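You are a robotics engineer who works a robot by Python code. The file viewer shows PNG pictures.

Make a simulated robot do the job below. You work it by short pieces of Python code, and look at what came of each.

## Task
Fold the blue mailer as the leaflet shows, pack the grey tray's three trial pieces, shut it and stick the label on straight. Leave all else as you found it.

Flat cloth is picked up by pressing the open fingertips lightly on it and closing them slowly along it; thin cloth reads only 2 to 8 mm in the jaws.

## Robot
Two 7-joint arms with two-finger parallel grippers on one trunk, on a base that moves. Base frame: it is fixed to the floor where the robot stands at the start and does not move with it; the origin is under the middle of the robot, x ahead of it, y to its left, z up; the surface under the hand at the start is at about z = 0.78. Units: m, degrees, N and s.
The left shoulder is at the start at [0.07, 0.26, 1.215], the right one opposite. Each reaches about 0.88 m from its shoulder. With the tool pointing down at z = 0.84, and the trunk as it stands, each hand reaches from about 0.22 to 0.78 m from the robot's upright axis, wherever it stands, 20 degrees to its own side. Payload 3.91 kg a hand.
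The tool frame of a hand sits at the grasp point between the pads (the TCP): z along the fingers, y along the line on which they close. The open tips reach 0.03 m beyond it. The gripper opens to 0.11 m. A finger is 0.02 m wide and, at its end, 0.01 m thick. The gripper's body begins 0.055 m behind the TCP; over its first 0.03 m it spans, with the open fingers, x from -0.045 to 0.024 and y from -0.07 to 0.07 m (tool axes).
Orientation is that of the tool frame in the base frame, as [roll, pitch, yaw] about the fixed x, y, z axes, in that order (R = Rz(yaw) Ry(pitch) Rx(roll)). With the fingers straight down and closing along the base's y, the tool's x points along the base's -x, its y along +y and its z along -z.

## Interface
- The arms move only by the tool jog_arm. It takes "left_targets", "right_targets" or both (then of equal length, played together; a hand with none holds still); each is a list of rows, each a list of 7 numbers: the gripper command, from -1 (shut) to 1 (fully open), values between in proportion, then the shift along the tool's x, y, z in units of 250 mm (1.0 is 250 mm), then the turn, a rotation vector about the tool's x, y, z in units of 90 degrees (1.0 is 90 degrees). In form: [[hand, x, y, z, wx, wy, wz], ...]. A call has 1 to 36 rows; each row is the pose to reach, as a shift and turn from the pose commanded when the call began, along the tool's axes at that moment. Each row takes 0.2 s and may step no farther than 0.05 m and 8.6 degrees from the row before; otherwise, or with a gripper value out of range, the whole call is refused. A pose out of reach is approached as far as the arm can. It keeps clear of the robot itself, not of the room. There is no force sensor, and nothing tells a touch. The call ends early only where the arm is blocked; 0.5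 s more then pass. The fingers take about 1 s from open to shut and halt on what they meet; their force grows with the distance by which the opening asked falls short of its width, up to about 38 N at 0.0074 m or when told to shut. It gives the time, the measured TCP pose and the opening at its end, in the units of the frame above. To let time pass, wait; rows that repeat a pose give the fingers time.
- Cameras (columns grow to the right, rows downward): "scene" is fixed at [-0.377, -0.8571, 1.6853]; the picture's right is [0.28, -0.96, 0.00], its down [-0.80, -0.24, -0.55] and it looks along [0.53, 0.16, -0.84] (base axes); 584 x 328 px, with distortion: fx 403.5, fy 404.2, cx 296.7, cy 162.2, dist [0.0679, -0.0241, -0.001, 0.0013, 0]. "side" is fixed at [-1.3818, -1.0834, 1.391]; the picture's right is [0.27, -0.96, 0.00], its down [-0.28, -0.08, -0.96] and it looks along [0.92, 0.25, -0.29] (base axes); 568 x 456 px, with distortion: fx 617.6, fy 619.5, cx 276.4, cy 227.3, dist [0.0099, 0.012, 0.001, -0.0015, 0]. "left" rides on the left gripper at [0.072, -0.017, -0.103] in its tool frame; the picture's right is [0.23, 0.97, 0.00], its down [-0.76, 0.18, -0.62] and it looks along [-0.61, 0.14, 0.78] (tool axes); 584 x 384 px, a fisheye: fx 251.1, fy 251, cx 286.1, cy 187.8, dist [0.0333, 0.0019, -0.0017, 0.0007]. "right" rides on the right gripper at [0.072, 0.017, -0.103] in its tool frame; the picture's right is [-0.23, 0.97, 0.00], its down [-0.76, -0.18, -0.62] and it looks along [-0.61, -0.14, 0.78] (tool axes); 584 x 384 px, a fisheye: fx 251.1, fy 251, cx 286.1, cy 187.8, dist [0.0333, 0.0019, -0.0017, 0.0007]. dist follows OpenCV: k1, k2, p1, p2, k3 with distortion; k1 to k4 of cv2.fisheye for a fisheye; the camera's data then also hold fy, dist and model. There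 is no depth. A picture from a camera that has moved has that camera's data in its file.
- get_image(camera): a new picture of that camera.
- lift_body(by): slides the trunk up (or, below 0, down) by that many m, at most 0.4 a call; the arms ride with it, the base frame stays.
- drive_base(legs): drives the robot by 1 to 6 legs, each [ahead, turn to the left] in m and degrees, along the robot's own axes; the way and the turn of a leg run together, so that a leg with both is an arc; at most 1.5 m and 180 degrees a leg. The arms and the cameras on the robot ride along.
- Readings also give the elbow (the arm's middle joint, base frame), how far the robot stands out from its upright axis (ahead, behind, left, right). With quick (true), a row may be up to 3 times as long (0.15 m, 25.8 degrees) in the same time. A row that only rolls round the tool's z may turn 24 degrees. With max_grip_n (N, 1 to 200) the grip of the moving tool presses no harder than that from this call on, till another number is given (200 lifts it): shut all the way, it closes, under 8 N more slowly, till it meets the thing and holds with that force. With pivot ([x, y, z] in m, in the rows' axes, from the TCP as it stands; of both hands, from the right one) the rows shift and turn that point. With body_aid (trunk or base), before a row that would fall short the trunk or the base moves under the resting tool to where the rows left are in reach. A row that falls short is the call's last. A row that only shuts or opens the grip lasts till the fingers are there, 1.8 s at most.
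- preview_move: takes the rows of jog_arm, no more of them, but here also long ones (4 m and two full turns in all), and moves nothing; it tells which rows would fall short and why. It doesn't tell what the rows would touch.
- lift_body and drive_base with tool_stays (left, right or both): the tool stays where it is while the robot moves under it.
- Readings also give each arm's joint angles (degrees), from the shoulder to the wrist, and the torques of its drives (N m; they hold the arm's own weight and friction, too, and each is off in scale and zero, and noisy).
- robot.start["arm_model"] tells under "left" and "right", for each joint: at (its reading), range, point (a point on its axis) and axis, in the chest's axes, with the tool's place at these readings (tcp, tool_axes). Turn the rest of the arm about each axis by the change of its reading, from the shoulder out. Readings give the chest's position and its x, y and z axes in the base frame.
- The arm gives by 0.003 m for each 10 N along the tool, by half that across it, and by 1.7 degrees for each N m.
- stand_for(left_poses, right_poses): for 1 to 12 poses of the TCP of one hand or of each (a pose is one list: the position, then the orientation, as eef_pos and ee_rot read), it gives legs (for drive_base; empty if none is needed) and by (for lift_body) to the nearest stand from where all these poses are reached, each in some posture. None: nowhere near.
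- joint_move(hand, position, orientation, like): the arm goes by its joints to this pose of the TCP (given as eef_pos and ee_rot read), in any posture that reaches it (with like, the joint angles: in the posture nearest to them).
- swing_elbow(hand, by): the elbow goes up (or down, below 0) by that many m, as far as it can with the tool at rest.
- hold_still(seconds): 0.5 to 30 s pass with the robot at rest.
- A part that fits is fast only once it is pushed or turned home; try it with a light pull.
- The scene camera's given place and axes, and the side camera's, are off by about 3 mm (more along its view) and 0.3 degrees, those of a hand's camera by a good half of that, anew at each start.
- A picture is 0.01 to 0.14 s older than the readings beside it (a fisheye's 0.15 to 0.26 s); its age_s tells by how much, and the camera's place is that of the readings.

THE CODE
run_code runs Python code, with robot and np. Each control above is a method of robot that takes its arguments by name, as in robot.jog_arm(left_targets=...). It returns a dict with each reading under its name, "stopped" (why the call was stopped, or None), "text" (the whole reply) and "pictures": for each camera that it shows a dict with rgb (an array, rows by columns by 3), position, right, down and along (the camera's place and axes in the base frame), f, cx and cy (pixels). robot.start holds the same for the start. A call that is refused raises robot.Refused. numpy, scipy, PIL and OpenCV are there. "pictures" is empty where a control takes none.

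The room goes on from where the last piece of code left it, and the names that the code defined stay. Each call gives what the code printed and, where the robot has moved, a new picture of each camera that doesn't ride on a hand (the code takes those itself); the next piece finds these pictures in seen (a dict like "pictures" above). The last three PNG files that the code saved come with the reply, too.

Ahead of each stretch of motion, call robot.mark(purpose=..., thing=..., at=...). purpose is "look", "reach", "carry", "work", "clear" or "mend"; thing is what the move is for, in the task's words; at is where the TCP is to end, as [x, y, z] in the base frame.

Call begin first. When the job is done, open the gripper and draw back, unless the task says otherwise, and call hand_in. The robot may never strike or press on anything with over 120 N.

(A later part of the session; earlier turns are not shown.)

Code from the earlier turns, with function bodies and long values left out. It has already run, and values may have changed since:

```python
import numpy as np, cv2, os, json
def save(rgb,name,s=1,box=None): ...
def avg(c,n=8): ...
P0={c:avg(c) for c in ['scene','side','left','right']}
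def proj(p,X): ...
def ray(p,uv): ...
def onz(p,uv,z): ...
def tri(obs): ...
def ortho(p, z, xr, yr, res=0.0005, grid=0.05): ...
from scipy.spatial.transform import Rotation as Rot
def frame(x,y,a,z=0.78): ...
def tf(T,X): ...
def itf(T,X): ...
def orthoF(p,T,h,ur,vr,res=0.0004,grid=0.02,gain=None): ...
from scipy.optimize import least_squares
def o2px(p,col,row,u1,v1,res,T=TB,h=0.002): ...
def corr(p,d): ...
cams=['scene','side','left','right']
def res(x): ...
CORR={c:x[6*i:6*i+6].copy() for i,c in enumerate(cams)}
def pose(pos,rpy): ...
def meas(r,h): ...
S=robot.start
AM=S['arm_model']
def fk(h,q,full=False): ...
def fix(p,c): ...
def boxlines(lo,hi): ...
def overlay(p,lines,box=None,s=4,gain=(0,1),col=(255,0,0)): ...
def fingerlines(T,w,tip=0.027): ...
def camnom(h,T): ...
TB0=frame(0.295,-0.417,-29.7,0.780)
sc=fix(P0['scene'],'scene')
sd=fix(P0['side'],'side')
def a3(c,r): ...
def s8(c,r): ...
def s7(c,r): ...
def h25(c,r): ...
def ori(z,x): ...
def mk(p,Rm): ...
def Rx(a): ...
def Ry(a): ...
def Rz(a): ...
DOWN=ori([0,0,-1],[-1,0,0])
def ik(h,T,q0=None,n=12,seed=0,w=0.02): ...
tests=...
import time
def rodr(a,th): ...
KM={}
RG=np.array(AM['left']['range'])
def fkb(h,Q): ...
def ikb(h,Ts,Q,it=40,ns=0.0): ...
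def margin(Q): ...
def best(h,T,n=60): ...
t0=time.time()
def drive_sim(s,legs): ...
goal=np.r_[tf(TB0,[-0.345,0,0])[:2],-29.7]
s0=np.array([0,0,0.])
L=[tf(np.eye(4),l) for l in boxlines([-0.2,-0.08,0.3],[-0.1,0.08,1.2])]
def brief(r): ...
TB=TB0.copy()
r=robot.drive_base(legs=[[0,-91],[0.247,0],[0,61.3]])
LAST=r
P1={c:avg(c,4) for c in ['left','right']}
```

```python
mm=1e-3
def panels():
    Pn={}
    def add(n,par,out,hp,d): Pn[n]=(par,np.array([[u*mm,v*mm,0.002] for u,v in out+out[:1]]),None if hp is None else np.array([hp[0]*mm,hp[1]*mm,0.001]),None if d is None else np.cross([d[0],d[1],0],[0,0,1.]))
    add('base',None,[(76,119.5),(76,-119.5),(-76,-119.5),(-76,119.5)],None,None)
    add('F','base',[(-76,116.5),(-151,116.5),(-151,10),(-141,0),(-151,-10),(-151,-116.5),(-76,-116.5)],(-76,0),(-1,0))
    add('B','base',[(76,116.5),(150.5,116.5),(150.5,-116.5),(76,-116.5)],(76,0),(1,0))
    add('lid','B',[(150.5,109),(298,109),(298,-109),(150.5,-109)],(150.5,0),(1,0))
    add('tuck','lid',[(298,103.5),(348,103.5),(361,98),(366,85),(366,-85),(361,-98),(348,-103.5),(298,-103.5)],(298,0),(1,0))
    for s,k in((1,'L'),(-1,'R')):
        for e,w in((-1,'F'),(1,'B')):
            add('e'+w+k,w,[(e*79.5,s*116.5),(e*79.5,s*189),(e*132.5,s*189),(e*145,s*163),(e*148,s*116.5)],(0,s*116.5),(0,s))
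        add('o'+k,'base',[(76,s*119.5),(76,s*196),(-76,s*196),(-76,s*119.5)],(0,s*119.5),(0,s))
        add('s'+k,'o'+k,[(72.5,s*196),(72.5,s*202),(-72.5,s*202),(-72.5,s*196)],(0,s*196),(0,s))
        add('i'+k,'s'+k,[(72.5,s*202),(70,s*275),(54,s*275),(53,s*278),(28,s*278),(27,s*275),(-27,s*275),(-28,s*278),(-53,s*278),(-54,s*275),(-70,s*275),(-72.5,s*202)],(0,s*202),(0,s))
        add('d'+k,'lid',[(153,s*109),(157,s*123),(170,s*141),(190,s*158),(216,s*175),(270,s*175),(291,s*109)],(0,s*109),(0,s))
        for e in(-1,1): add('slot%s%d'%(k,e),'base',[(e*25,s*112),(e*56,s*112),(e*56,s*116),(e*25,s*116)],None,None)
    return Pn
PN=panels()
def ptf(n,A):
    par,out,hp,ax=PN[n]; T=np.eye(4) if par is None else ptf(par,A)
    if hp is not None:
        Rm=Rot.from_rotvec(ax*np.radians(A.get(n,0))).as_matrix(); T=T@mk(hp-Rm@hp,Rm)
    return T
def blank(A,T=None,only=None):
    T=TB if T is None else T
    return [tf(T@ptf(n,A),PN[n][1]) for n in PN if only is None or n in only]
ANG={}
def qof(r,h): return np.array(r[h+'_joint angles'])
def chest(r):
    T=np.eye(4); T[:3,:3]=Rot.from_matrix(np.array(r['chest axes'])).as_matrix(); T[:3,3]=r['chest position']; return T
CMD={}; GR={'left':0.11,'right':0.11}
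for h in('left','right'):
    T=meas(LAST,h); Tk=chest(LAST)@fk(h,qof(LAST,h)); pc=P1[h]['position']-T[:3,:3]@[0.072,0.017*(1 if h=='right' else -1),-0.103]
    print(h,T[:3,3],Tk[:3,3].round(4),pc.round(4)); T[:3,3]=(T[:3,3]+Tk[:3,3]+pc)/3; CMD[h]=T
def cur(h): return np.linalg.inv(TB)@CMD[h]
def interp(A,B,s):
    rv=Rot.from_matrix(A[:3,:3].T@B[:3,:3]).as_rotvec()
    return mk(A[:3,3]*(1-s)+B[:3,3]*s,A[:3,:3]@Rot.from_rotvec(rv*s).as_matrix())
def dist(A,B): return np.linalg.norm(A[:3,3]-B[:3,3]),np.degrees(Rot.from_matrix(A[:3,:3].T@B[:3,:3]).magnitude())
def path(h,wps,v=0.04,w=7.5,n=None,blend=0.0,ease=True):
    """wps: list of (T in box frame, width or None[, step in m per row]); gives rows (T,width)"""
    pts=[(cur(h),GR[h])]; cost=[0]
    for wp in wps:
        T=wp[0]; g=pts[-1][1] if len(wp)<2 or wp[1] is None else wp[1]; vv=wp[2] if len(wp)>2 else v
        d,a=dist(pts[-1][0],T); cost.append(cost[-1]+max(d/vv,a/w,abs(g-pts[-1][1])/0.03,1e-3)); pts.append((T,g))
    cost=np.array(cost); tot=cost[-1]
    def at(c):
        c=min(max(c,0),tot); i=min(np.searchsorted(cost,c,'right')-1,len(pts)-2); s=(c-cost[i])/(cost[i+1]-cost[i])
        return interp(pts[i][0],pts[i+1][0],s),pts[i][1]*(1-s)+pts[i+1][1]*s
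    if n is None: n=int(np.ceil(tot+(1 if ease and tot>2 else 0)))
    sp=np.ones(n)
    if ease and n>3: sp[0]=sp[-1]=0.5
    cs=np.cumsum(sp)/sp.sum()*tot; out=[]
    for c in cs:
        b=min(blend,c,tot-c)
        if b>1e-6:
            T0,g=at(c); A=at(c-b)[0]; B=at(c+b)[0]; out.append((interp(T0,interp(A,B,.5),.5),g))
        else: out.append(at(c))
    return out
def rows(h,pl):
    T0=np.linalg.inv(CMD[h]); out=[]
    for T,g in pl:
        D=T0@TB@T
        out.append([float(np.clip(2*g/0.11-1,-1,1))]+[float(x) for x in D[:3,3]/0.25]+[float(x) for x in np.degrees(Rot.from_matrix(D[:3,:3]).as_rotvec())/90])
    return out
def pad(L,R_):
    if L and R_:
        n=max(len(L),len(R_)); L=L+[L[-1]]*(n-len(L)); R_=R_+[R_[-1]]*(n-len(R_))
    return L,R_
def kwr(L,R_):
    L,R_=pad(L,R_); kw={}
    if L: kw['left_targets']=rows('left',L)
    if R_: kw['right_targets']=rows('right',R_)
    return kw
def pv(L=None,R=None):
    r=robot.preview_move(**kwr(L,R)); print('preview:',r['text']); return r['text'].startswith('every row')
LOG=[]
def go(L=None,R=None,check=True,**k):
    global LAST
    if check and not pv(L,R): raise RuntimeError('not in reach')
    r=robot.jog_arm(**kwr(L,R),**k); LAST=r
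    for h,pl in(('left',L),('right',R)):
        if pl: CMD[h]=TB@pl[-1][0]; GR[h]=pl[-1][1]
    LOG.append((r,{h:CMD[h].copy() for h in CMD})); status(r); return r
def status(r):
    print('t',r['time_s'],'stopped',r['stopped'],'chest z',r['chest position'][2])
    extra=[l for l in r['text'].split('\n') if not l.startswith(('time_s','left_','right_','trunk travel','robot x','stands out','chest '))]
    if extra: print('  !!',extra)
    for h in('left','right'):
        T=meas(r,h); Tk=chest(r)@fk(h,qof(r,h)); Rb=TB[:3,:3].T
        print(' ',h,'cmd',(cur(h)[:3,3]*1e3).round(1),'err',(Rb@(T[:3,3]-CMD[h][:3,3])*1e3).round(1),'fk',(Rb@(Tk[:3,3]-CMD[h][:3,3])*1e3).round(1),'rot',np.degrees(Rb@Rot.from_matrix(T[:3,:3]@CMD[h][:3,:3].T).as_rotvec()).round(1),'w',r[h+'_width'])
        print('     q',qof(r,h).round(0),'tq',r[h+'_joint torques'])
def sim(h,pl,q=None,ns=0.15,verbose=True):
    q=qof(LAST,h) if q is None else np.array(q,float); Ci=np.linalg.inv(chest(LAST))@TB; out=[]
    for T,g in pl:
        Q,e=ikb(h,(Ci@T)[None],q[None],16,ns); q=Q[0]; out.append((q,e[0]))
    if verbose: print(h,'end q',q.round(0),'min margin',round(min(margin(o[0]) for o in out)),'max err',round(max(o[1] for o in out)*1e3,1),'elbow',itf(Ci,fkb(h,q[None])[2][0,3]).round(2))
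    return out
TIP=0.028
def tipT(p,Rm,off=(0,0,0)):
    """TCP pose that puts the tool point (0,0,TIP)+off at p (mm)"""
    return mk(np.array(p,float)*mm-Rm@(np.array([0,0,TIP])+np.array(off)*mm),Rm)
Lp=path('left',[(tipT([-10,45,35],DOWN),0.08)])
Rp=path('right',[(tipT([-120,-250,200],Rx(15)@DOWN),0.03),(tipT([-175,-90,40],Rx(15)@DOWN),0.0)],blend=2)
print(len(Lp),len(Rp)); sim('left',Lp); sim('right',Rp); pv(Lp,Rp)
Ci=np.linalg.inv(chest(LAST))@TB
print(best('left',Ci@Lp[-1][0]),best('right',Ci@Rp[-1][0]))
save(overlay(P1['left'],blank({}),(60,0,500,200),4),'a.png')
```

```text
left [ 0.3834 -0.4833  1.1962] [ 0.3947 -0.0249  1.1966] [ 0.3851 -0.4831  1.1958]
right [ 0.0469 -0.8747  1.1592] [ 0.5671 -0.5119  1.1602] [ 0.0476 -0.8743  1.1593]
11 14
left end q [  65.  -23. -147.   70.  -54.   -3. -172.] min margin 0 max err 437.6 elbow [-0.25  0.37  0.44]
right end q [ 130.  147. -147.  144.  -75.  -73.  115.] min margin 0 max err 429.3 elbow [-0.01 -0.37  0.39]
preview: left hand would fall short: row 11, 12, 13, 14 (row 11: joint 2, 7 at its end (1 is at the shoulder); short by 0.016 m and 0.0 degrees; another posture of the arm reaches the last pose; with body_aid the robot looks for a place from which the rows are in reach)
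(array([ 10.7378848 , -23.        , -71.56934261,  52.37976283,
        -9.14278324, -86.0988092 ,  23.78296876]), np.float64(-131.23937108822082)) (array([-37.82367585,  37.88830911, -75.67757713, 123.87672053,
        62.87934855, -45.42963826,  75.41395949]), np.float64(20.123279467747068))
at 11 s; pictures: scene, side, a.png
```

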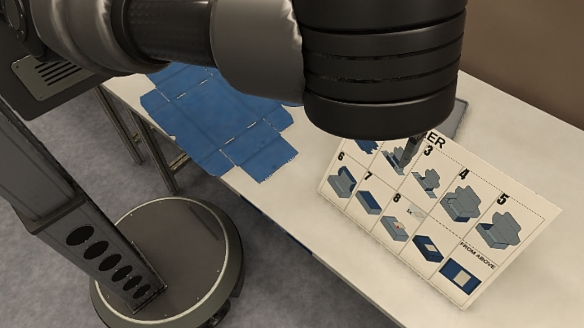

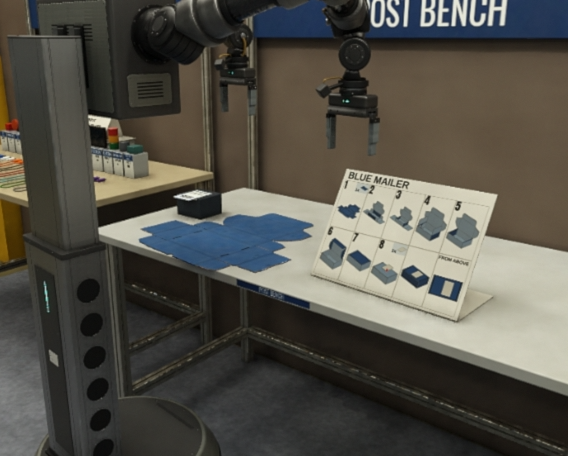

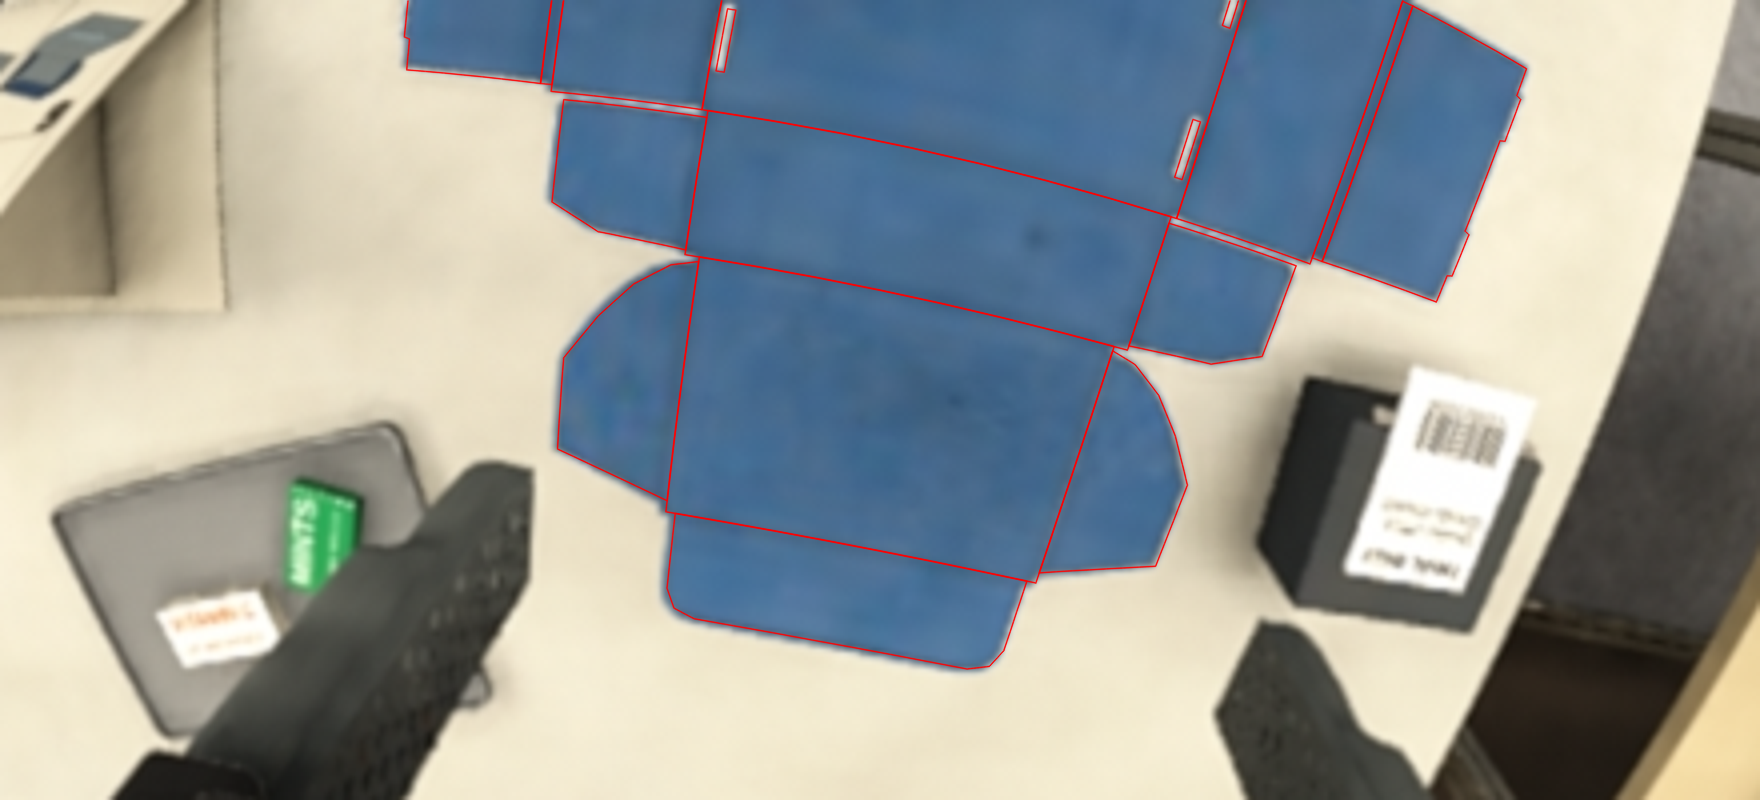

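```python
def chest(r):
    T=np.eye(4); T[:3,:3]=Rot.from_matrix(np.array(r['chest axes']).T).as_matrix(); T[:3,3]=r['chest position']; return T
for h in('left','right'):
    T=meas(LAST,h); Tk=chest(LAST)@fk(h,qof(LAST,h)); pc=P1[h]['position']-T[:3,:3]@[0.072,0.017*(1 if h=='right' else -1),-0.103]
    print(h,T[:3,3],Tk[:3,3].round(4),pc.round(4),Rot.from_matrix(Tk[:3,:3]).as_euler('xyz',degrees=True).round(2)); T[:3,3]=(T[:3,3]+Tk[:3,3]+pc)/3; CMD[h]=T
Lp=path('left',[(tipT([-10,45,35],DOWN),0.08)])
Rp=path('right',[(tipT([-120,-250,200],Rx(15)@DOWN),0.03),(tipT([-175,-90,40],Rx(15)@DOWN),0.0)],blend=2)
print(len(Lp),len(Rp)); sim('left',Lp); sim('right',Rp); pv(Lp,Rp)
Ci=np.linalg.inv(chest(LAST))@TB
def family(h,Tb,n=300,show=True):
    Ci=np.linalg.inv(chest(LAST))@TB
    rs=np.random.RandomState(1); Q=RG.mean(1)+(RG[:,1]-RG[:,0])/2*rs.uniform(-.95,.95,(n,7))
    Q,e=ikb(h,np.tile(Ci@Tb,(n,1,1)),Q,50,0); Q=Q[e<1e-3]; el=itf(Ci,fkb(h,Q)[2][:,3]); keep=[]
    for i in np.argsort(Q[:,2]):
        if all(np.abs(Q[i]-Q[j]).max()>14 for j in keep): keep.append(i)
    if show:
        for i in keep: print('   ',Q[i].round(0),'m',round(margin(Q[i])),'elbow',el[i].round(2))
    return Q[keep]
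print('L hold'); family('left',tipT([-10,45,2],DOWN))
print('R front'); family('right',tipT([-160,-90,-5],Rx(15)@DOWN))
print('R dust'); family('right',tipT([243,-185,0],DOWN))
print('R side'); family('right',tipT([0,-290,0],DOWN))
print('R straddle'); family('right',tipT([0,-115,15],DOWN));
```

```text
left [ 0.3834 -0.4833  1.1962] [ 0.3842 -0.4836  1.1969] [ 0.3851 -0.4831  1.1958] [1.7987e+02 2.0000e-02 1.4992e+02]
right [ 0.0469 -0.8747  1.1592] [ 0.0472 -0.8751  1.1596] [ 0.0476 -0.8743  1.1593] [1.7995e+02 2.0000e-02 1.4983e+02]
11 16
left end q [  71.   -3. -131.   96.  -51.  -23. -171.] min margin 1 max err 0.0 elbow [0.07 0.22 0.47]
right end q [ -66.  147.   22.  144.   -5. -105.  172.] min margin 0 max err 688.6 elbow [ 0.03 -0.46  0.72]
preview: right hand would fall short: row 7, 8, 9, 10, 11, 12, 13, 14, 15, 16 (row 7: joint 2, 4 at its end (1 is at the shoulder); short by 0.029 m and 1.0 degrees; another posture of the arm reaches the last pose; with body_aid the robot looks for a place from which the rows are in reach)
L hold
    [  74.  -11. -147.   92.  -37.  -17. -167.] m 0 elbow [0.07 0.17 0.48]
    [  56.    5. -112.   88.  -64.  -33.  172.] m 0 elbow [0.03 0.26 0.39]
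    [ 48.   7. -97.  86. -72. -41. 165.] m 7 elbow [0.   0.28 0.35]
    [ 38.   8. -80.  83. -82. -51. 157.] m 2 elbow [-0.04  0.28  0.31]
    [  9.  -4. -58.  83.  84. -95. -25.] m 0 elbow [-0.2   0.21  0.24]
    [  6.  -2. -56.  87.  65. -95.  -9.] m 19 elbow [-0.22  0.22  0.24]
    [  4.  -0. -53.  90.  51. -94.   2.] m 21 elbow [-0.23  0.23  0.23]
    [  3.   0. -48.  92.  34. -94.  15.] m 21 elbow [-0.24  0.24  0.23]
    [  1.   0. -44.  93.  19. -94.  26.] m 21 elbow [-0.25  0.24  0.23]
    [  0.  -0. -38.  93.  -0. -94.  39.] m 21 elbow [-0.25  0.24  0.23]
    [ -0.  -1. -33.  93. -18. -94.  51.] m 21 elbow [-0.25  0.24  0.23]
    [  0.  -2. -29.  92. -32. -94.  62.] m 21 elbow [-0.25  0.23  0.23]
    [  3.  -6. -21.  86. -69. -95.  90.] m 15 elbow [-0.23  0.21  0.24]
    [  6.  -8. -18.  83. -83. -95. 103.] m 1 elbow [-0.21  0.2   0.24]
R front
    [  59.    9. -147.  113.  -15.  -49.  168.] m 0 elbow [ 0.03 -0.3   0.39]
    [  51.   18. -132.  112.  -25.  -50.  158.] m 14 elbow [-0.01 -0.36  0.36]
    [  41.   26. -115.  112.  -34.  -52.  148.] m 24 elbow [-0.06 -0.4   0.33]
    [ 30.  29. -99. 112. -41. -55. 140.] m 32 elbow [-0.11 -0.42  0.31]
    [ 19.  31. -83. 111. -48. -57. 132.] m 33 elbow [-0.17 -0.43  0.29]
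    [  9.  29. -69. 111. -53. -60. 125.] m 31 elbow [-0.21 -0.42  0.27]
    [ -3.  25. -51. 110. -59. -64. 114.] m 25 elbow [-0.28 -0.4   0.26]
    [-12.  18. -35. 110. -63. -68. 102.] m 21 elbow [-0.33 -0.36  0.25]
    [-19.  10. -22. 110. -64. -72.  88.] m 20 elbow [-0.38 -0.32  0.25]
    [-33. -16. -13. 112.  32. -79. -30.] m 7 elbow [-0.45 -0.14  0.29]
    [-24.   3. -13. 110. -59. -76.  71.] m 25 elbow [-0.41 -0.27  0.25]
    [-34. -14. -12. 113.  17. -80. -14.] m 9 elbow [-0.46 -0.16  0.29]
    [-34. -12. -11. 113.   2. -80.  -0.] m 11 elbow [-0.46 -0.18  0.29]
    [-31. -23. -10. 111.  52. -77. -55.] m 0 elbow [-0.43 -0.11  0.3 ]
    [-33. -10.  -9. 113. -12. -80.  14.] m 13 elbow [-0.46 -0.19  0.28]
    [-28.  -2.  -8. 111. -49. -78.  54.] m 21 elbow [-0.43 -0.24  0.26]
    [-32.  -8.  -7. 112. -27. -79.  28.] m 15 elbow [-0.45 -0.2   0.28]
R dust
    [  70.   -1. -147.   40.  -34.   23.  153.] m 0 elbow [ 0.07 -0.24  0.46]
    [  66.    1. -131.   33.  -46.   17.  138.] m 16 elbow [ 0.06 -0.24  0.44]
    [  62.   -0. -114.   23.  -55.    8.  121.] m 21 elbow [ 0.05 -0.23  0.42]
    [ 58.  -2. -70.   7. -58. -22.  86.] m 5 elbow [ 0.04 -0.22  0.42]
    [ 53.   3. -54.  18. -57. -38.  81.] m 16 elbow [ 0.04 -0.25  0.4 ]
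    [ 47.   4. -36.  26. -53. -54.  70.] m 24 elbow [ 0.02 -0.27  0.37]
    [ 41.   3. -20.  35. -43. -68.  54.] m 26 elbow [-0.01 -0.27  0.34]
    [ 36.   0. -12.  41. -29. -75.  38.] m 23 elbow [-0.03 -0.26  0.32]
    [ 33.  -3.  -8.  45. -12. -78.  20.] m 20 elbow [-0.05 -0.24  0.31]
    [ 32.  -5.  -7.  46.   5. -79.   3.] m 18 elbow [-0.05 -0.22  0.31]
    [ 33.  -8.  -4.  44.  21. -77. -12.] m 15 elbow [-0.05 -0.2   0.31]
    [ 36. -11.   0.  40.  34. -73. -27.] m 12 elbow [-0.04 -0.19  0.33]
    [ 40. -14.   9.  34.  45. -66. -41.] m 9 elbow [-0.02 -0.17  0.35]
    [ 46. -16.  25.  26.  53. -53. -55.] m 7 elbow [ 0.   -0.17  0.37]
    [ 50. -16.  39.  20.  56. -41. -63.] m 7 elbow [ 0.02 -0.17  0.39]
    [ 58. -10.  59.   2.  56. -22. -66.] m 0 elbow [ 0.05 -0.22  0.42]
    [ 59. -11.  95.  11.  58.   4. -93.] m 9 elbow [ 0.04 -0.22  0.41]
    [  62.  -15.  108.   25.   54.   10. -108.] m 8 elbow [ 0.04 -0.19  0.42]
    [  69.  -15.  141.   40.   34.   23. -137.] m 6 elbow [ 0.06 -0.18  0.46]
R side
    [  74.   28. -147.  102.  -27.  -25.  156.] m 0 elbow [ 0.04 -0.42  0.49]
    [  64.   37. -126.  101.  -41.  -29.  147.] m 21 elbow [-0.   -0.47  0.45]
    [  53.   42. -106.  100.  -51.  -33.  140.] m 32 elbow [-0.04 -0.49  0.42]
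    [ 44.  43. -91.  99. -59. -37. 135.] m 25 elbow [-0.08 -0.5   0.4 ]
    [ 34.  42. -74.  98. -66. -41. 130.] m 18 elbow [-0.11 -0.49  0.37]
    [ 25.  40. -57.  96. -74. -46. 125.] m 10 elbow [-0.14 -0.48  0.34]
    [ 18.  36. -43.  95. -81. -52. 120.] m 3 elbow [-0.16 -0.46  0.31]
    [ -0.   9. -22.  94.  84. -98. -62.] m 0 elbow [-0.25 -0.31  0.23]
    [ -3.   7. -16.  97.  67. -96. -51.] m 17 elbow [-0.27 -0.29  0.23]
    [ -6.   5. -11. 100.  51. -94. -40.] m 21 elbow [-0.29 -0.28  0.23]
    [ -8.   3.  -6. 101.  34. -94. -28.] m 21 elbow [-0.3  -0.28  0.23]
    [ -9.   1.  -1. 102.  19. -93. -18.] m 22 elbow [-0.31 -0.27  0.23]
    [ -9.  -0.   4. 102.   5. -93.  -9.] m 22 elbow [-0.31 -0.26  0.23]
    [ -8.  -4.  15. 102. -26. -94.  10.] m 19 elbow [-0.3  -0.24  0.23]
    [ -6.  -5.  20. 100. -43. -94.  22.] m 18 elbow [-0.29 -0.24  0.23]
    [ -2.  -7.  28.  97. -68. -96.  39.] m 16 elbow [-0.26 -0.23  0.23]
    [  2.  -9.  34.  94. -84. -98.  49.] m 0 elbow [-0.24 -0.22  0.23]
    [  70.  -23.  139.  101.   36.  -27. -163.] m 0 elbow [ 0.05 -0.13  0.47]
R straddle
    [  64.   12. -121.   97.  -56.  -30.  172.] m 0 elbow [ 0.05 -0.32  0.43]
    [  54.   17. -105.   95.  -67.  -36.  165.] m 7 elbow [ 0.02 -0.34  0.39]
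    [ 45.  18. -89.  93. -76. -43. 159.] m 8 elbow [-0.02 -0.35  0.35]
    [  11.    7.  -60.   92.   84. -103.  -25.] m 0 elbow [-0.19 -0.28  0.24]
    [  6.   6. -52.  95.  66. -99. -14.] m 16 elbow [-0.22 -0.28  0.24]
    [  2.   6. -44.  98.  45. -97.  -1.] m 18 elbow [-0.25 -0.28  0.23]
    [ -1.   5. -38.  99.  29. -97.   9.] m 18 elbow [-0.26 -0.27  0.23]
    [ -2.   4. -33. 100.  15. -96.  18.] m 19 elbow [-0.27 -0.27  0.23]
    [ -4.   2. -27. 100.  -1. -96.  28.] m 19 elbow [-0.28 -0.26  0.23]
    [ -4.  -1. -19. 100. -22. -96.  41.] m 19 elbow [-0.28 -0.24  0.23]
    [ -4.  -4. -13.  99. -39. -97.  52.] m 18 elbow [-0.28 -0.23  0.23]
    [ -3.  -6.  -8.  97. -53. -98.  61.] m 17 elbow [-0.27 -0.21  0.23]
    [  -1.  -10.   -2.   94.  -71. -100.   72.] m 13 elbow [-0.26 -0.2   0.24]
at 11 s; pictures: scene, side
```

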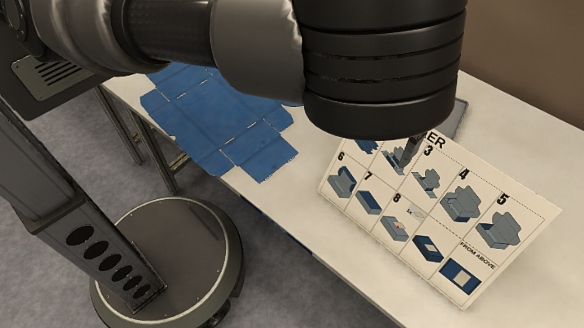

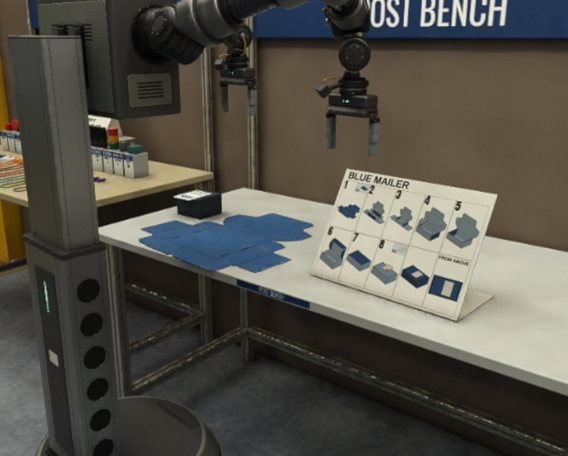

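```python
# Ry(-a): tool top leans toward the robot; Rx(a): tool top leans to the right
RH=Ry(-12)@DOWN
print('L hold'); family('left',tipT([-10,45,2],RH,(10,0,0)))
RF=Rx(15)@DOWN
Lp=path('left',[(tipT([-15,45,35],RH,(10,0,0)),0.08)])
for via in ([-60,-450,170],[-100,-420,130],[-40,-350,200],[-30,-300,150]):
    Rp=path('right',[(tipT(via,RF),0.05),(tipT([-175,-90,40],RF),0.0)],blend=2)
    print(via,len(Rp)); pv(Lp,Rp)
```

```text
L hold
    [  71.  -13. -147.   95.  -43.  -33. -161.] m 0 elbow [0.06 0.16 0.47]
    [  64.   -3. -131.   93.  -54.  -40. -172.] m 0 elbow [0.05 0.21 0.43]
    [  50.    7. -107.   91.  -67.  -52.  172.] m 0 elbow [0.01 0.27 0.36]
    [ 41.   9. -92.  90. -72. -60. 163.] m 9 elbow [-0.03  0.29  0.33]
    [ 32.  10. -78.  90. -76. -67. 152.] m 8 elbow [-0.07  0.3   0.29]
    [ 23.   9. -63.  90. -76. -75. 138.] m 8 elbow [-0.12  0.29  0.27]
    [  4.   5. -61.  94.  49. -84.  13.] m 28 elbow [-0.23  0.27  0.23]
    [  5.   7. -60.  96.  34. -85.  28.] m 30 elbow [-0.23  0.28  0.23]
    [  3.   2. -60.  92.  62. -82.  -2.] m 22 elbow [-0.24  0.24  0.23]
    [  5.   9. -58.  97.  15. -85.  44.] m 30 elbow [-0.23  0.29  0.24]
    [  5.  10. -55.  97.  -2. -85.  58.] m 30 elbow [-0.22  0.3   0.24]
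    [ 17.   9. -54.  91. -69. -81. 123.] m 15 elbow [-0.15  0.29  0.25]
    [  0.  -5. -53.  90.  74. -77. -21.] m 10 elbow [-0.26  0.21  0.24]
    [  7.  10. -51.  96. -25. -85.  77.] m 30 elbow [-0.21  0.3   0.24]
    [  9.   9. -50.  95. -40. -85.  91.] m 30 elbow [-0.2   0.3   0.24]
    [ -4. -13. -41.  89.  76. -69. -37.] m 8 elbow [-0.28  0.16  0.24]
    [ -9. -23. -27.  90.  73. -60. -50.] m 0 elbow [-0.3   0.1   0.27]
[-60, -450, 170] 17
preview: right hand would fall short: row 8, 9, 10, 11, 12, 13, 14, 15, 16, 17 (row 8: joint 1 at its end (1 is at the shoulder); short by 0.036 m and 1.0 degrees; another posture of the arm reaches the last pose; with body_aid the robot looks for a place from which the rows are in reach)
[-100, -420, 130] 17
preview: right hand would fall short: row 7, 8, 9, 10, 11, 12, 13, 14, 15, 16, 17 (row 7: joint 1 at its end (1 is at the shoulder); short by 0.006 m and 0.0 degrees; another posture of the arm reaches the last pose; with body_aid the robot looks for a place from which the rows are in reach)
[-40, -350, 200] 16
preview: right hand would fall short: row 7, 8, 9, 10, 11, 12, 13, 14, 15, 16 (row 7: joint 1 at its end (1 is at the shoulder); short by 0.003 m and 0.0 degrees; another posture of the arm reaches the last pose; with body_aid the robot looks for a place from which the rows are in reach)
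[-30, -300, 150] 16
preview: right hand would fall short: row 7, 8, 9, 10, 11, 12, 13, 14, 15, 16 (row 7: joint 1 at its end (1 is at the shoulder); short by 0.016 m and 1.0 degrees; another posture of the arm reaches the last pose; with body_aid the robot looks for a place from which the rows are in reach)
at 11 s; pictures: scene, side
```

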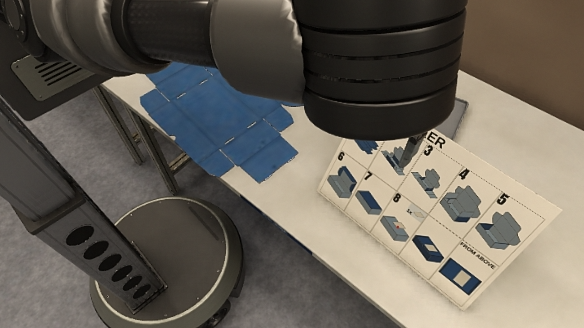

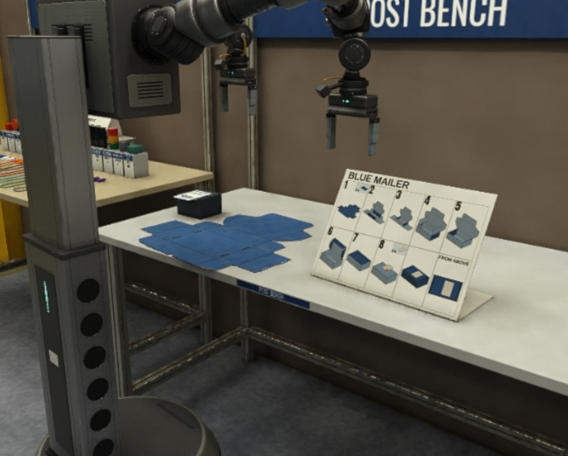

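```python
def jsim(h,q1):
    q0=qof(LAST,h); Ci=np.linalg.inv(chest(LAST))@TB
    Q=np.linspace(q0,q1,9); x,Rm,Ps,As=fkb(h,Q)
    for i in range(9): print('  tcp',itf(Ci,x[i]).round(2),'z',(Ci[:3,:3].T@Rm[i][:,2]).round(2),'x',(Ci[:3,:3].T@Rm[i][:,0]).round(2),'elbow',itf(Ci,Ps[i,3]).round(2))
def solve(h,Tb,like):
    Ci=np.linalg.inv(chest(LAST))@TB
    Q,e=ikb(h,(Ci@Tb)[None],np.array(like,float)[None],40,0); return Q[0]
TLh=tipT([-15,45,70],RH,(10,0,0)); TRh=tipT([-170,-90,70],RF)
ql=solve('left',TLh,[9,9,-50,100,-40,-88,91]); qr=solve('right',TRh,[20,35,-85,120,-48,-60,132]); print(ql.round(),qr.round())
jsim('left',ql); print(); jsim('right',qr)
```

```text
[  -1.    0.  -33.  108.  -46. -100.   78.] [ 27.  25. -84. 126. -84. -60. 172.]
  tcp [ 0.11 -0.01  0.42] z [ 0.  0. -1.] x [-1.    0.01 -0.  ] elbow [0.05 0.2  0.79]
  tcp [ 0.07 -0.09  0.37] z [-0.04 -0.27 -0.96] x [-0.89 -0.43  0.16] elbow [0.09 0.2  0.71]
  tcp [ 0.03 -0.16  0.35] z [-0.06 -0.53 -0.85] x [-0.46 -0.74  0.49] elbow [0.1  0.2  0.61]
  tcp [ 0.02 -0.21  0.36] z [-0.   -0.72 -0.69] x [ 0.25 -0.67  0.7 ] elbow [0.09 0.21 0.52]
  tcp [ 0.04 -0.23  0.36] z [ 0.15 -0.81 -0.57] x [ 0.85 -0.19  0.49] elbow [0.05 0.21 0.43]
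  tcp [ 0.07 -0.2   0.33] z [ 0.33 -0.76 -0.56] x [ 0.89  0.45 -0.07] elbow [-0.    0.22  0.35]
  tcp [ 0.09 -0.15  0.27] z [ 0.46 -0.58 -0.67] x [ 0.26  0.81 -0.53] elbow [-0.07  0.23  0.29]
  tcp [ 0.07 -0.06  0.18] z [ 0.43 -0.31 -0.85] x [-0.58  0.63 -0.53] elbow [-0.16  0.24  0.25]
  tcp [-0.01  0.05  0.1 ] z [ 0.21 -0.   -0.98] x [-0.98 -0.   -0.21] elbow [-0.26  0.24  0.23]

  tcp [ 0.01 -0.52  0.38] z [ 0.  0. -1.] x [-1.    0.01 -0.  ] elbow [-0.19 -0.61  0.73]
  tcp [-0.04 -0.54  0.31] z [-0.03  0.01 -1.  ] x [-0.98  0.22  0.03] elbow [-0.23 -0.63  0.67]
  tcp [-0.08 -0.52  0.25] z [-0.08  0.05 -1.  ] x [-0.93  0.35  0.09] elbow [-0.25 -0.64  0.6 ]
  tcp [-0.12 -0.47  0.18] z [-0.12  0.09 -0.99] x [-0.9   0.41  0.15] elbow [-0.26 -0.63  0.53]
  tcp [-0.14 -0.41  0.13] z [-0.16  0.13 -0.98] x [-0.89  0.41  0.2 ] elbow [-0.26 -0.61  0.46]
  tcp [-0.16 -0.33  0.1 ] z [-0.17  0.17 -0.97] x [-0.91  0.35  0.22] elbow [-0.23 -0.57  0.39]
  tcp [-0.16 -0.24  0.08] z [-0.15  0.19 -0.97] x [-0.95  0.25  0.2 ] elbow [-0.2  -0.52  0.34]
  tcp [-0.17 -0.17  0.08] z [-0.09  0.22 -0.97] x [-0.99  0.11  0.12] elbow [-0.16 -0.46  0.31]
  tcp [-0.17 -0.1   0.1 ] z [ 0.    0.26 -0.97] x [-1.   -0.05 -0.01] elbow [-0.12 -0.39  0.29]
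at 11 s; pictures: none, as the robot has not moved
```

```python
def jrank(h,Tb):
    q0=qof(LAST,h); Ci=np.linalg.inv(chest(LAST))@TB
    for q1 in family(h,Tb,show=False):
        if margin(q1)<8: continue
        x,Rm,Ps,As=fkb(h,np.linspace(q0,q1,25)); d=x-x[0]; u=d[-1]/np.linalg.norm(d[-1]); dev=np.linalg.norm(d-np.outer(d@u,u),axis=1).max()
        rot=sum(np.degrees(Rot.from_matrix(Rm[i].T@Rm[i+1]).magnitude()) for i in range(24))
        print('  ',q1.round(),'m',round(margin(q1)),'dev %.2f len %.2f rot %d'%(dev,np.linalg.norm(np.diff(x,axis=0),axis=1).sum(),rot),'elbow',itf(Ci,Ps[-1,3]).round(2),'minh %.2f'%itf(Ci,x)[:,2].min())
TLh=tipT([-15,45,60],RH,(10,0,0)); RF=Rx(20)@DOWN; TRh=tipT([-172,-90,50],RF)
jrank('left',TLh); print(); jrank('right',TRh)
```

```text
[  66.   -1. -121.  104.  -70.  -42. -163.] m 9 dev 0.05 len 0.37 rot 13 elbow [0.06 0.23 0.44] minh 0.09
   [  21.   11.  -86.  104.   69. -100.   18.] m 15 dev 0.22 len 0.76 rot 361 elbow [-0.14  0.3   0.26] minh 0.09
   [ 17.  12. -79. 105.  55. -98.  25.] m 17 dev 0.22 len 0.74 rot 361 elbow [-0.16  0.31  0.25] minh 0.09
   [ 11.  12. -69. 107.  33. -97.  37.] m 18 dev 0.22 len 0.71 rot 361 elbow [-0.19  0.31  0.24] minh 0.09
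   [  8.  11. -62. 108.  18. -96.  45.] m 19 dev 0.22 len 0.70 rot 361 elbow [-0.21  0.31  0.24] minh 0.09
   [  5.  10. -53. 108.  -2. -96.  56.] m 19 dev 0.22 len 0.68 rot 361 elbow [-0.23  0.3   0.24] minh 0.09
   [  3.   7. -47. 108. -16. -96.  64.] m 19 dev 0.22 len 0.67 rot 361 elbow [-0.24  0.29  0.23] minh 0.09
   [  1.   4. -40. 107. -33. -97.  73.] m 18 dev 0.22 len 0.66 rot 361 elbow [-0.25  0.27  0.23] minh 0.09
   [ -1.  -1. -30. 105. -58. -99.  87.] m 16 dev 0.22 len 0.66 rot 361 elbow [-0.25  0.24  0.23] minh 0.09
   [  -1.   -5.  -23.  104.  -72. -101.   94.] m 12 dev 0.22 len 0.66 rot 361 elbow [-0.26  0.21  0.23] minh 0.09

   [  54.   23. -133.  124.  -20.  -54.  155.] m 14 dev 0.11 len 0.64 rot 69 elbow [-0.   -0.39  0.38] minh 0.08
   [  40.   31. -111.  124.  -36.  -56.  149.] m 20 dev 0.13 len 0.63 rot 56 elbow [-0.07 -0.43  0.34] minh 0.08
   [ 28.  34. -93. 123. -47. -57. 144.] m 21 dev 0.14 len 0.65 rot 49 elbow [-0.13 -0.45  0.32] minh 0.07
   [ 18.  34. -78. 123. -57. -58. 140.] m 21 dev 0.15 len 0.65 rot 45 elbow [-0.17 -0.45  0.3 ] minh 0.07
   [  8.  31. -64. 123. -66. -59. 137.] m 18 dev 0.15 len 0.66 rot 42 elbow [-0.22 -0.43  0.28] minh 0.07
   [-33.  -9. -24. 123.  54. -89. -39.] m 14 dev 0.15 len 0.67 rot 130 elbow [-0.46 -0.19  0.28] minh 0.06
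   [-36. -14. -17. 123.  38. -89. -32.] m 9 dev 0.15 len 0.66 rot 120 elbow [-0.47 -0.16  0.3 ] minh 0.06
at 11 s; pictures: none, as the robot has not moved
```

```python
def mark(purpose,thing,T): robot.mark(purpose=purpose,thing=thing,at=[round(float(x),4) for x in (TB@T)[:3,3]])
def jmove(h,Tb,like):
    global LAST
    T=TB@Tb
    r=robot.joint_move(hand=h,position=[float(x) for x in T[:3,3]],orientation=[float(x) for x in Rot.from_matrix(T[:3,:3]).as_euler('xyz',degrees=True)],like=[float(x) for x in like])
    LAST=r; CMD[h]=T; LOG.append((r,{k:CMD[k].copy() for k in CMD})); status(r); return r
TRh=tipT([-172,-90,50],RF)
mark('reach','blue mailer (front wall)',TRh)
jmove('right',TRh,[35,32,-103,124,-41,-56,147])
RH=Rz(-12)@Ry(-10)@DOWN
Lp=path('left',[(tipT([-10,45,14],RH,(10,0,0)),0.085)])
Rp=path('right',[(tipT([-172,-90,22],RF),0.0)],n=len(Lp))
sim('left',Lp); pv(Lp,Rp)
P2={'right':avg('right',4)}
save(overlay(P2['right'],blank({}),None,3),'a.png')
```

```text
t 15.0 stopped None chest z 1.3888
  left cmd [109.4 -12.6 416.3] err [-0.5 -0.1 -0.2] fk [0.7 0.1 0.3] rot [0. 0. 0.] w 0.1099
     q [ 122.   -5. -120.  102.  -52.   25. -163.] tq [20.45, 5.24, 5.95, -3.21, 0.01, -0.03, 0.0]
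  right cmd [-172.   -99.6   76.3] err [-0.3 -1.2  0.8] fk [0.1 0.2 0.2] rot [ 0.2 -0.   0. ] w 0.1099
     q [  34.   33. -102.  124.  -41.  -56.  146.] tq [8.83, 3.83, 5.04, 5.47, 0.81, 0.08, -0.13]
left end q [  74.  -12. -147.   98.  -39.  -31. -172.] min margin 0 max err 9.2 elbow [0.07 0.16 0.49]
preview: every row is in reach
at 15 s; pictures: scene, side, a.png
```

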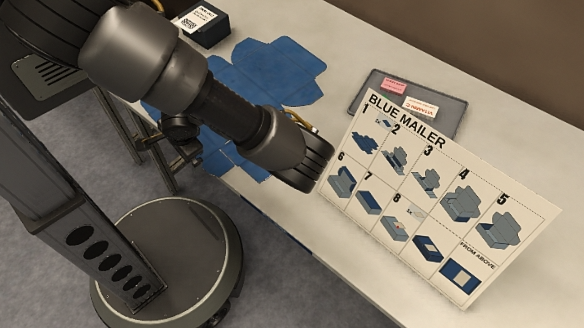

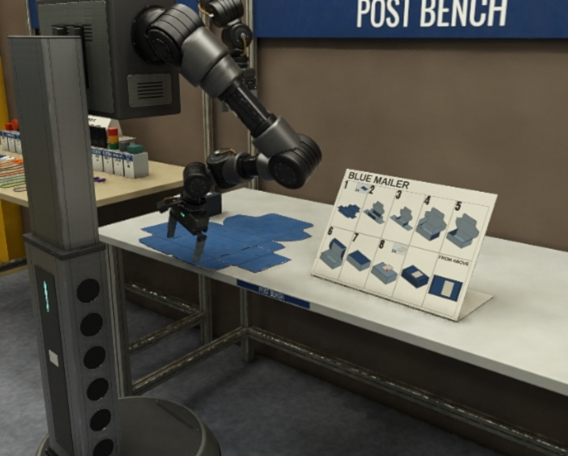

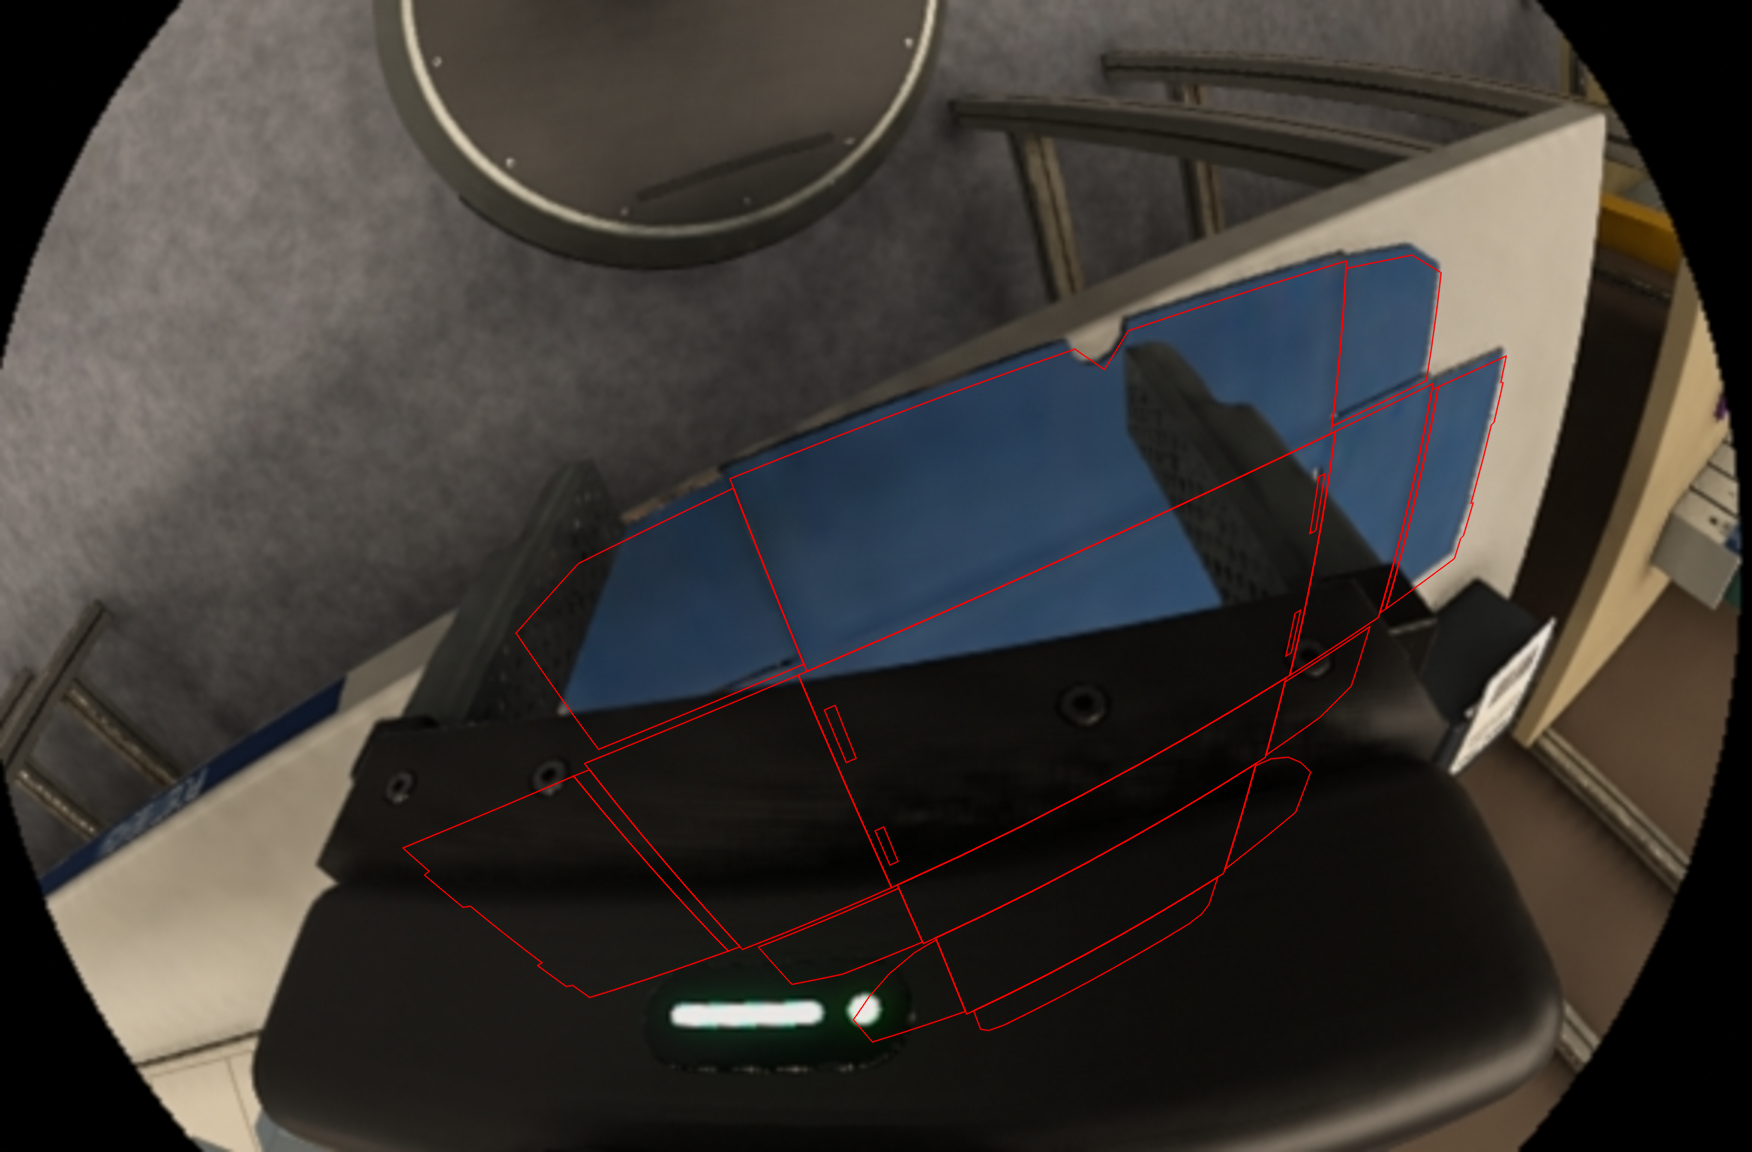

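```python
from scipy.ndimage import map_coordinates
MNT={'left':mk([0.072,-0.017,-0.103],np.column_stack([[0.2289,0.9735,0],[-0.7612,0.179,-0.6233],[-0.6068,0.1427,0.782]])),
     'right':mk([0.072,0.017,-0.103],np.column_stack([[-0.2289,0.9735,0],[-0.7612,-0.179,-0.6233],[-0.6068,-0.1427,0.782]]))}
for h in MNT: MNT[h][:3,:3]=Rot.from_matrix(MNT[h][:3,:3]).as_matrix()
def camT(p): return mk(p['position'],Rot.from_matrix(np.column_stack([p['right'],p['down'],p['along']])).as_matrix())
def setcam(p,T):
    q=dict(p); q['position']=T[:3,3]; q['right'],q['down'],q['along']=T[:3,0],T[:3,1],T[:3,2]; return q
def toolest(p,h,r):
    Ts=[meas(r,h),chest(r)@fk(h,qof(r,h)),camT(p)@np.linalg.inv(MNT[h])]
    return mk(np.mean([T[:3,3] for T in Ts],0),Rot.from_matrix([T[:3,:3] for T in Ts]).mean().as_matrix())
def dT(d): return mk(d[:3],Rot.from_rotvec(d[3:]).as_matrix())
R1=[l for l in [r] ][0]
Tp1={'left':CMD['left'].copy(),'right':toolest(P1['right'],'right',r)}
PICS=[('scene',P0['scene'],None),('side',P0['side'],None),('left',P0['left'],toolest(P0['left'],'left',S)),('right',P0['right'],toolest(P0['right'],'right',S)),
      ('left',P1['left'],Tp1['left']),('right',P1['right'],Tp1['right']),('right',P2['right'],toolest(P2['right'],'right',LAST))]
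print(r['time_s'],[ (itf(T@MNT[c],p['position'])*1e3).round(1) for c,p,T in PICS[2:]])
segs=[]
for s in(1,-1):
    segs+=[((-151,s*12),(-151,s*115),(-1,0)),((-130,s*189),(-84,s*189),(0,s)),((130,s*189),(84,s*189),(0,s)),((-24,s*275),(24,s*275),(0,s)),((57,s*275),(68,s*275),(0,s)),((-57,s*275),(-68,s*275),(0,s)),
           ((72.4,s*205),(70.1,s*272),(1,0)),((-72.4,s*205),(-70.1,s*272),(-1,0)),((220,s*175),(267,s*175),(0,s)),((302,s*103.5),(345,s*103.5),(0,s)),((366,0),(366,s*80),(1,0))]
SP=[]
for k,(a,b,n) in enumerate(segs):
    a,b=np.array(a,float),np.array(b,float)
    for t in np.linspace(0,1,max(2,int(np.linalg.norm(b-a)/7))): SP.append((a+(b-a)*t,np.array(n,float),(b-a)/np.linalg.norm(b-a),k%11))
SPp=np.array([s[0] for s in SP])*mm; SPn=np.array([s[1] for s in SP]); SPt=np.array([s[2] for s in SP]); SPk=np.array([[0,1,1,2,2,2,3,3,4,5,6][s[3]] for s in SP])
def unpack(x):
    Tb=TB0@mk([x[0],x[1],x[2]],Rz(np.degrees(x[3]))); C=[]
    for j,(c,p,T) in enumerate(PICS):
        d=x[14+6*cams.index(c):20+6*cams.index(c)]
        if T is None: C.append(corr(p,d))
        else: C.append(setcam(p,dT(np.r_[x[38+3*(j-2):41+3*(j-2)],0,0,0])@T@MNT[c]@dT(d)))
    return Tb,C
def silh(x,Tb,p):
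    pp=SPp+SPn*x[7:14][SPk][:,None]; c=itf(Tb,p['position']); face=((c[:2]-pp)*SPn).sum(1)>0
    return np.c_[pp,np.where(face,0,x[4])]
FING={'left':[((1,-1),(483,293)),((-1,-1),(481,362)),((1,1),(941,388)),((-1,1),(910,445))],'right':[((1,1),(937,290)),((-1,1),(940,358)),((1,-1),(492,383)),((-1,-1),(522,440))]}
def findedges(x):
    Tb,C=unpack(x); E=[]
    for p in C:
        X=silh(x,Tb,p); uv=proj(p,tf(Tb,X)); tt=proj(p,tf(Tb,X+np.c_[SPt,0*SPk]*mm))-uv; nn=np.c_[tt[:,1],-tt[:,0]]; nn/=np.linalg.norm(nn,axis=1)[:,None]
        nn*=np.sign((nn*(proj(p,tf(Tb,X+np.c_[SPn,0*SPk]*mm))-uv)).sum(1))[:,None]
        ts=np.arange(-5,5.01,.25); idx=[];pts=[];ns=[]
        for i in range(len(uv)):
            q=uv[i]+ts[:,None]*nn[i]
            if q.min()<1 or q[:,0].max()>p['rgb'].shape[1]-2 or q[:,1].max()>p['rgb'].shape[0]-2: continue
            pr=np.array([map_coordinates(p['rgb'][...,k],[q[:,1],q[:,0]],order=1) for k in range(3)])
            a=pr[:,:4].mean(1); b=pr[:,-4:].mean(1)
            if a[2]-a[0]<30 or b[0]<140 or b[2]-b[0]>5: continue
            f=(pr[0]-a[0])/(b[0]-a[0]); k=np.where(f<0.5)[0].max()
            if k>=len(ts)-1: continue
            t=ts[k]+.25*(0.5-f[k])/(f[k+1]-f[k]); idx.append(i); pts.append(uv[i]+t*nn[i]); ns.append(nn[i])
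        E.append((np.array(idx,int),np.array(pts).reshape(-1,2),np.array(ns).reshape(-1,2)))
    return E
def res2(x,E):
    Tb,C=unpack(x); out=[]
    for p,(idx,pts,ns) in zip(C,E): out.append((((proj(p,tf(Tb,silh(x,Tb,p)[idx]))-pts)*ns).sum(1)-x[53])/0.5)
    for h in FING:
        p=setcam(P0[h],MNT[h]@dT(x[14+6*cams.index(h):20+6*cams.index(h)]))
        for (sx,sy),uv in FING[h]: out.append((proj(p,[sx*x[6],sy*0.055,x[5]])-h25(*uv))/0.7)
    for i,c in enumerate(cams):
        s=1 if i<2 else 0.55; out+=[x[14+6*i:17+6*i]/(0.003*s),x[17+6*i:20+6*i]/np.radians(0.28*s)]
    out+=[x[38:53]/0.0005,x[7:14]/0.001,[(x[4]-0.002)/0.0007,(x[5]-0.029)/0.002,(x[6]-0.01)/0.001,x[53]/0.3]]
    return np.concatenate(out)
x=np.zeros(54); x[4:7]=[0.002,0.028,0.01]; x[14:20]=CORR['scene']; x[20:26]=CORR['side']
for it in range(3):
    E=findedges(x); s=least_squares(res2,x,args=(E,),loss='soft_l1',x_scale=np.r_[np.full(53,1e-3),0.3]); x=s.x
cov=np.linalg.inv(s.jac.T@s.jac); sd_=np.sqrt(np.diag(cov))
print([len(e[0]) for e in E],s.cost); print('box',x[:3]*1e3,np.degrees(x[3]),'sd',sd_[:3]*1e3); print('t,tip,hw',x[4:7]*1e3,sd_[4:7]*1e3,'dims',(x[7:14]*1e3).round(1),'bias',x[53])
for i,c in enumerate(cams): print(c,np.round(x[14+6*i:17+6*i]*1000,1),np.round(np.degrees(x[17+6*i:20+6*i]),2))
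print((x[38:53]*1e3).round(1)); XC=x.copy()
Tb,C=unpack(x); save(overlay(C[6],blank({},Tb),(150,60,540,260),4),'a.png')
for yaw in (0,6,12): sim('left',path('left',[(tipT([-10,45,0],Rz(yaw)@Ry(-10)@DOWN,(10,0,0)),0.085)]))
```

```text
11.3 [array([-1.2,  0.2, -0.9]), array([-0.4, -0.4,  0.2]), array([0.5, 0.3, 0.9]), array([0.5, 0. , 0.1]), array([-0.7, -0.5, -0. ])]
[114, 87, 41, 75, 94, 68, 36] 39.553255814697536
box [ 0.00226582  1.20347443 -0.35540427] -0.1431865979336552 sd [0.61324677 0.51253288 1.31997354]
t,tip,hw [ 2.32158239 26.86594639  9.21007534] [0.58480292 1.28191153 0.18647   ] dims [0.7 0.7 0.8 0.9 0.3 1.4 4.3] bias 0.010220169203096928
scene [-4.5 -3.6 -0.7] [-0.29 -0.1  -0.  ]
side [-1.1  0.  -3. ] [ 0.03  0.19 -0.23]
left [ 0.6 -0.1  2. ] [-0.09  0.11  0.18]
right [ 0.6  0.6 -1.4] [-0.39 -0.02  0.08]
[-0.7 -0.2  0.1 -0.3 -0.6 -0.5  0.6  0.5  0.   0.3  1.2  0.4  0.1 -0.1
 -0. ]
left end q [  66.   -5. -134.   93.  -51.  -36. -171.] min margin 1 max err 0.0 elbow [0.06 0.2  0.44]
left end q [  64.   -4. -131.   92.  -54.  -37. -166.] min margin 6 max err 0.0 elbow [0.05 0.21 0.43]
left end q [  63.   -3. -128.   91.  -58.  -37. -161.] min margin 11 max err 0.0 elbow [0.05 0.22 0.42]
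at 15 s; pictures: a.png
```

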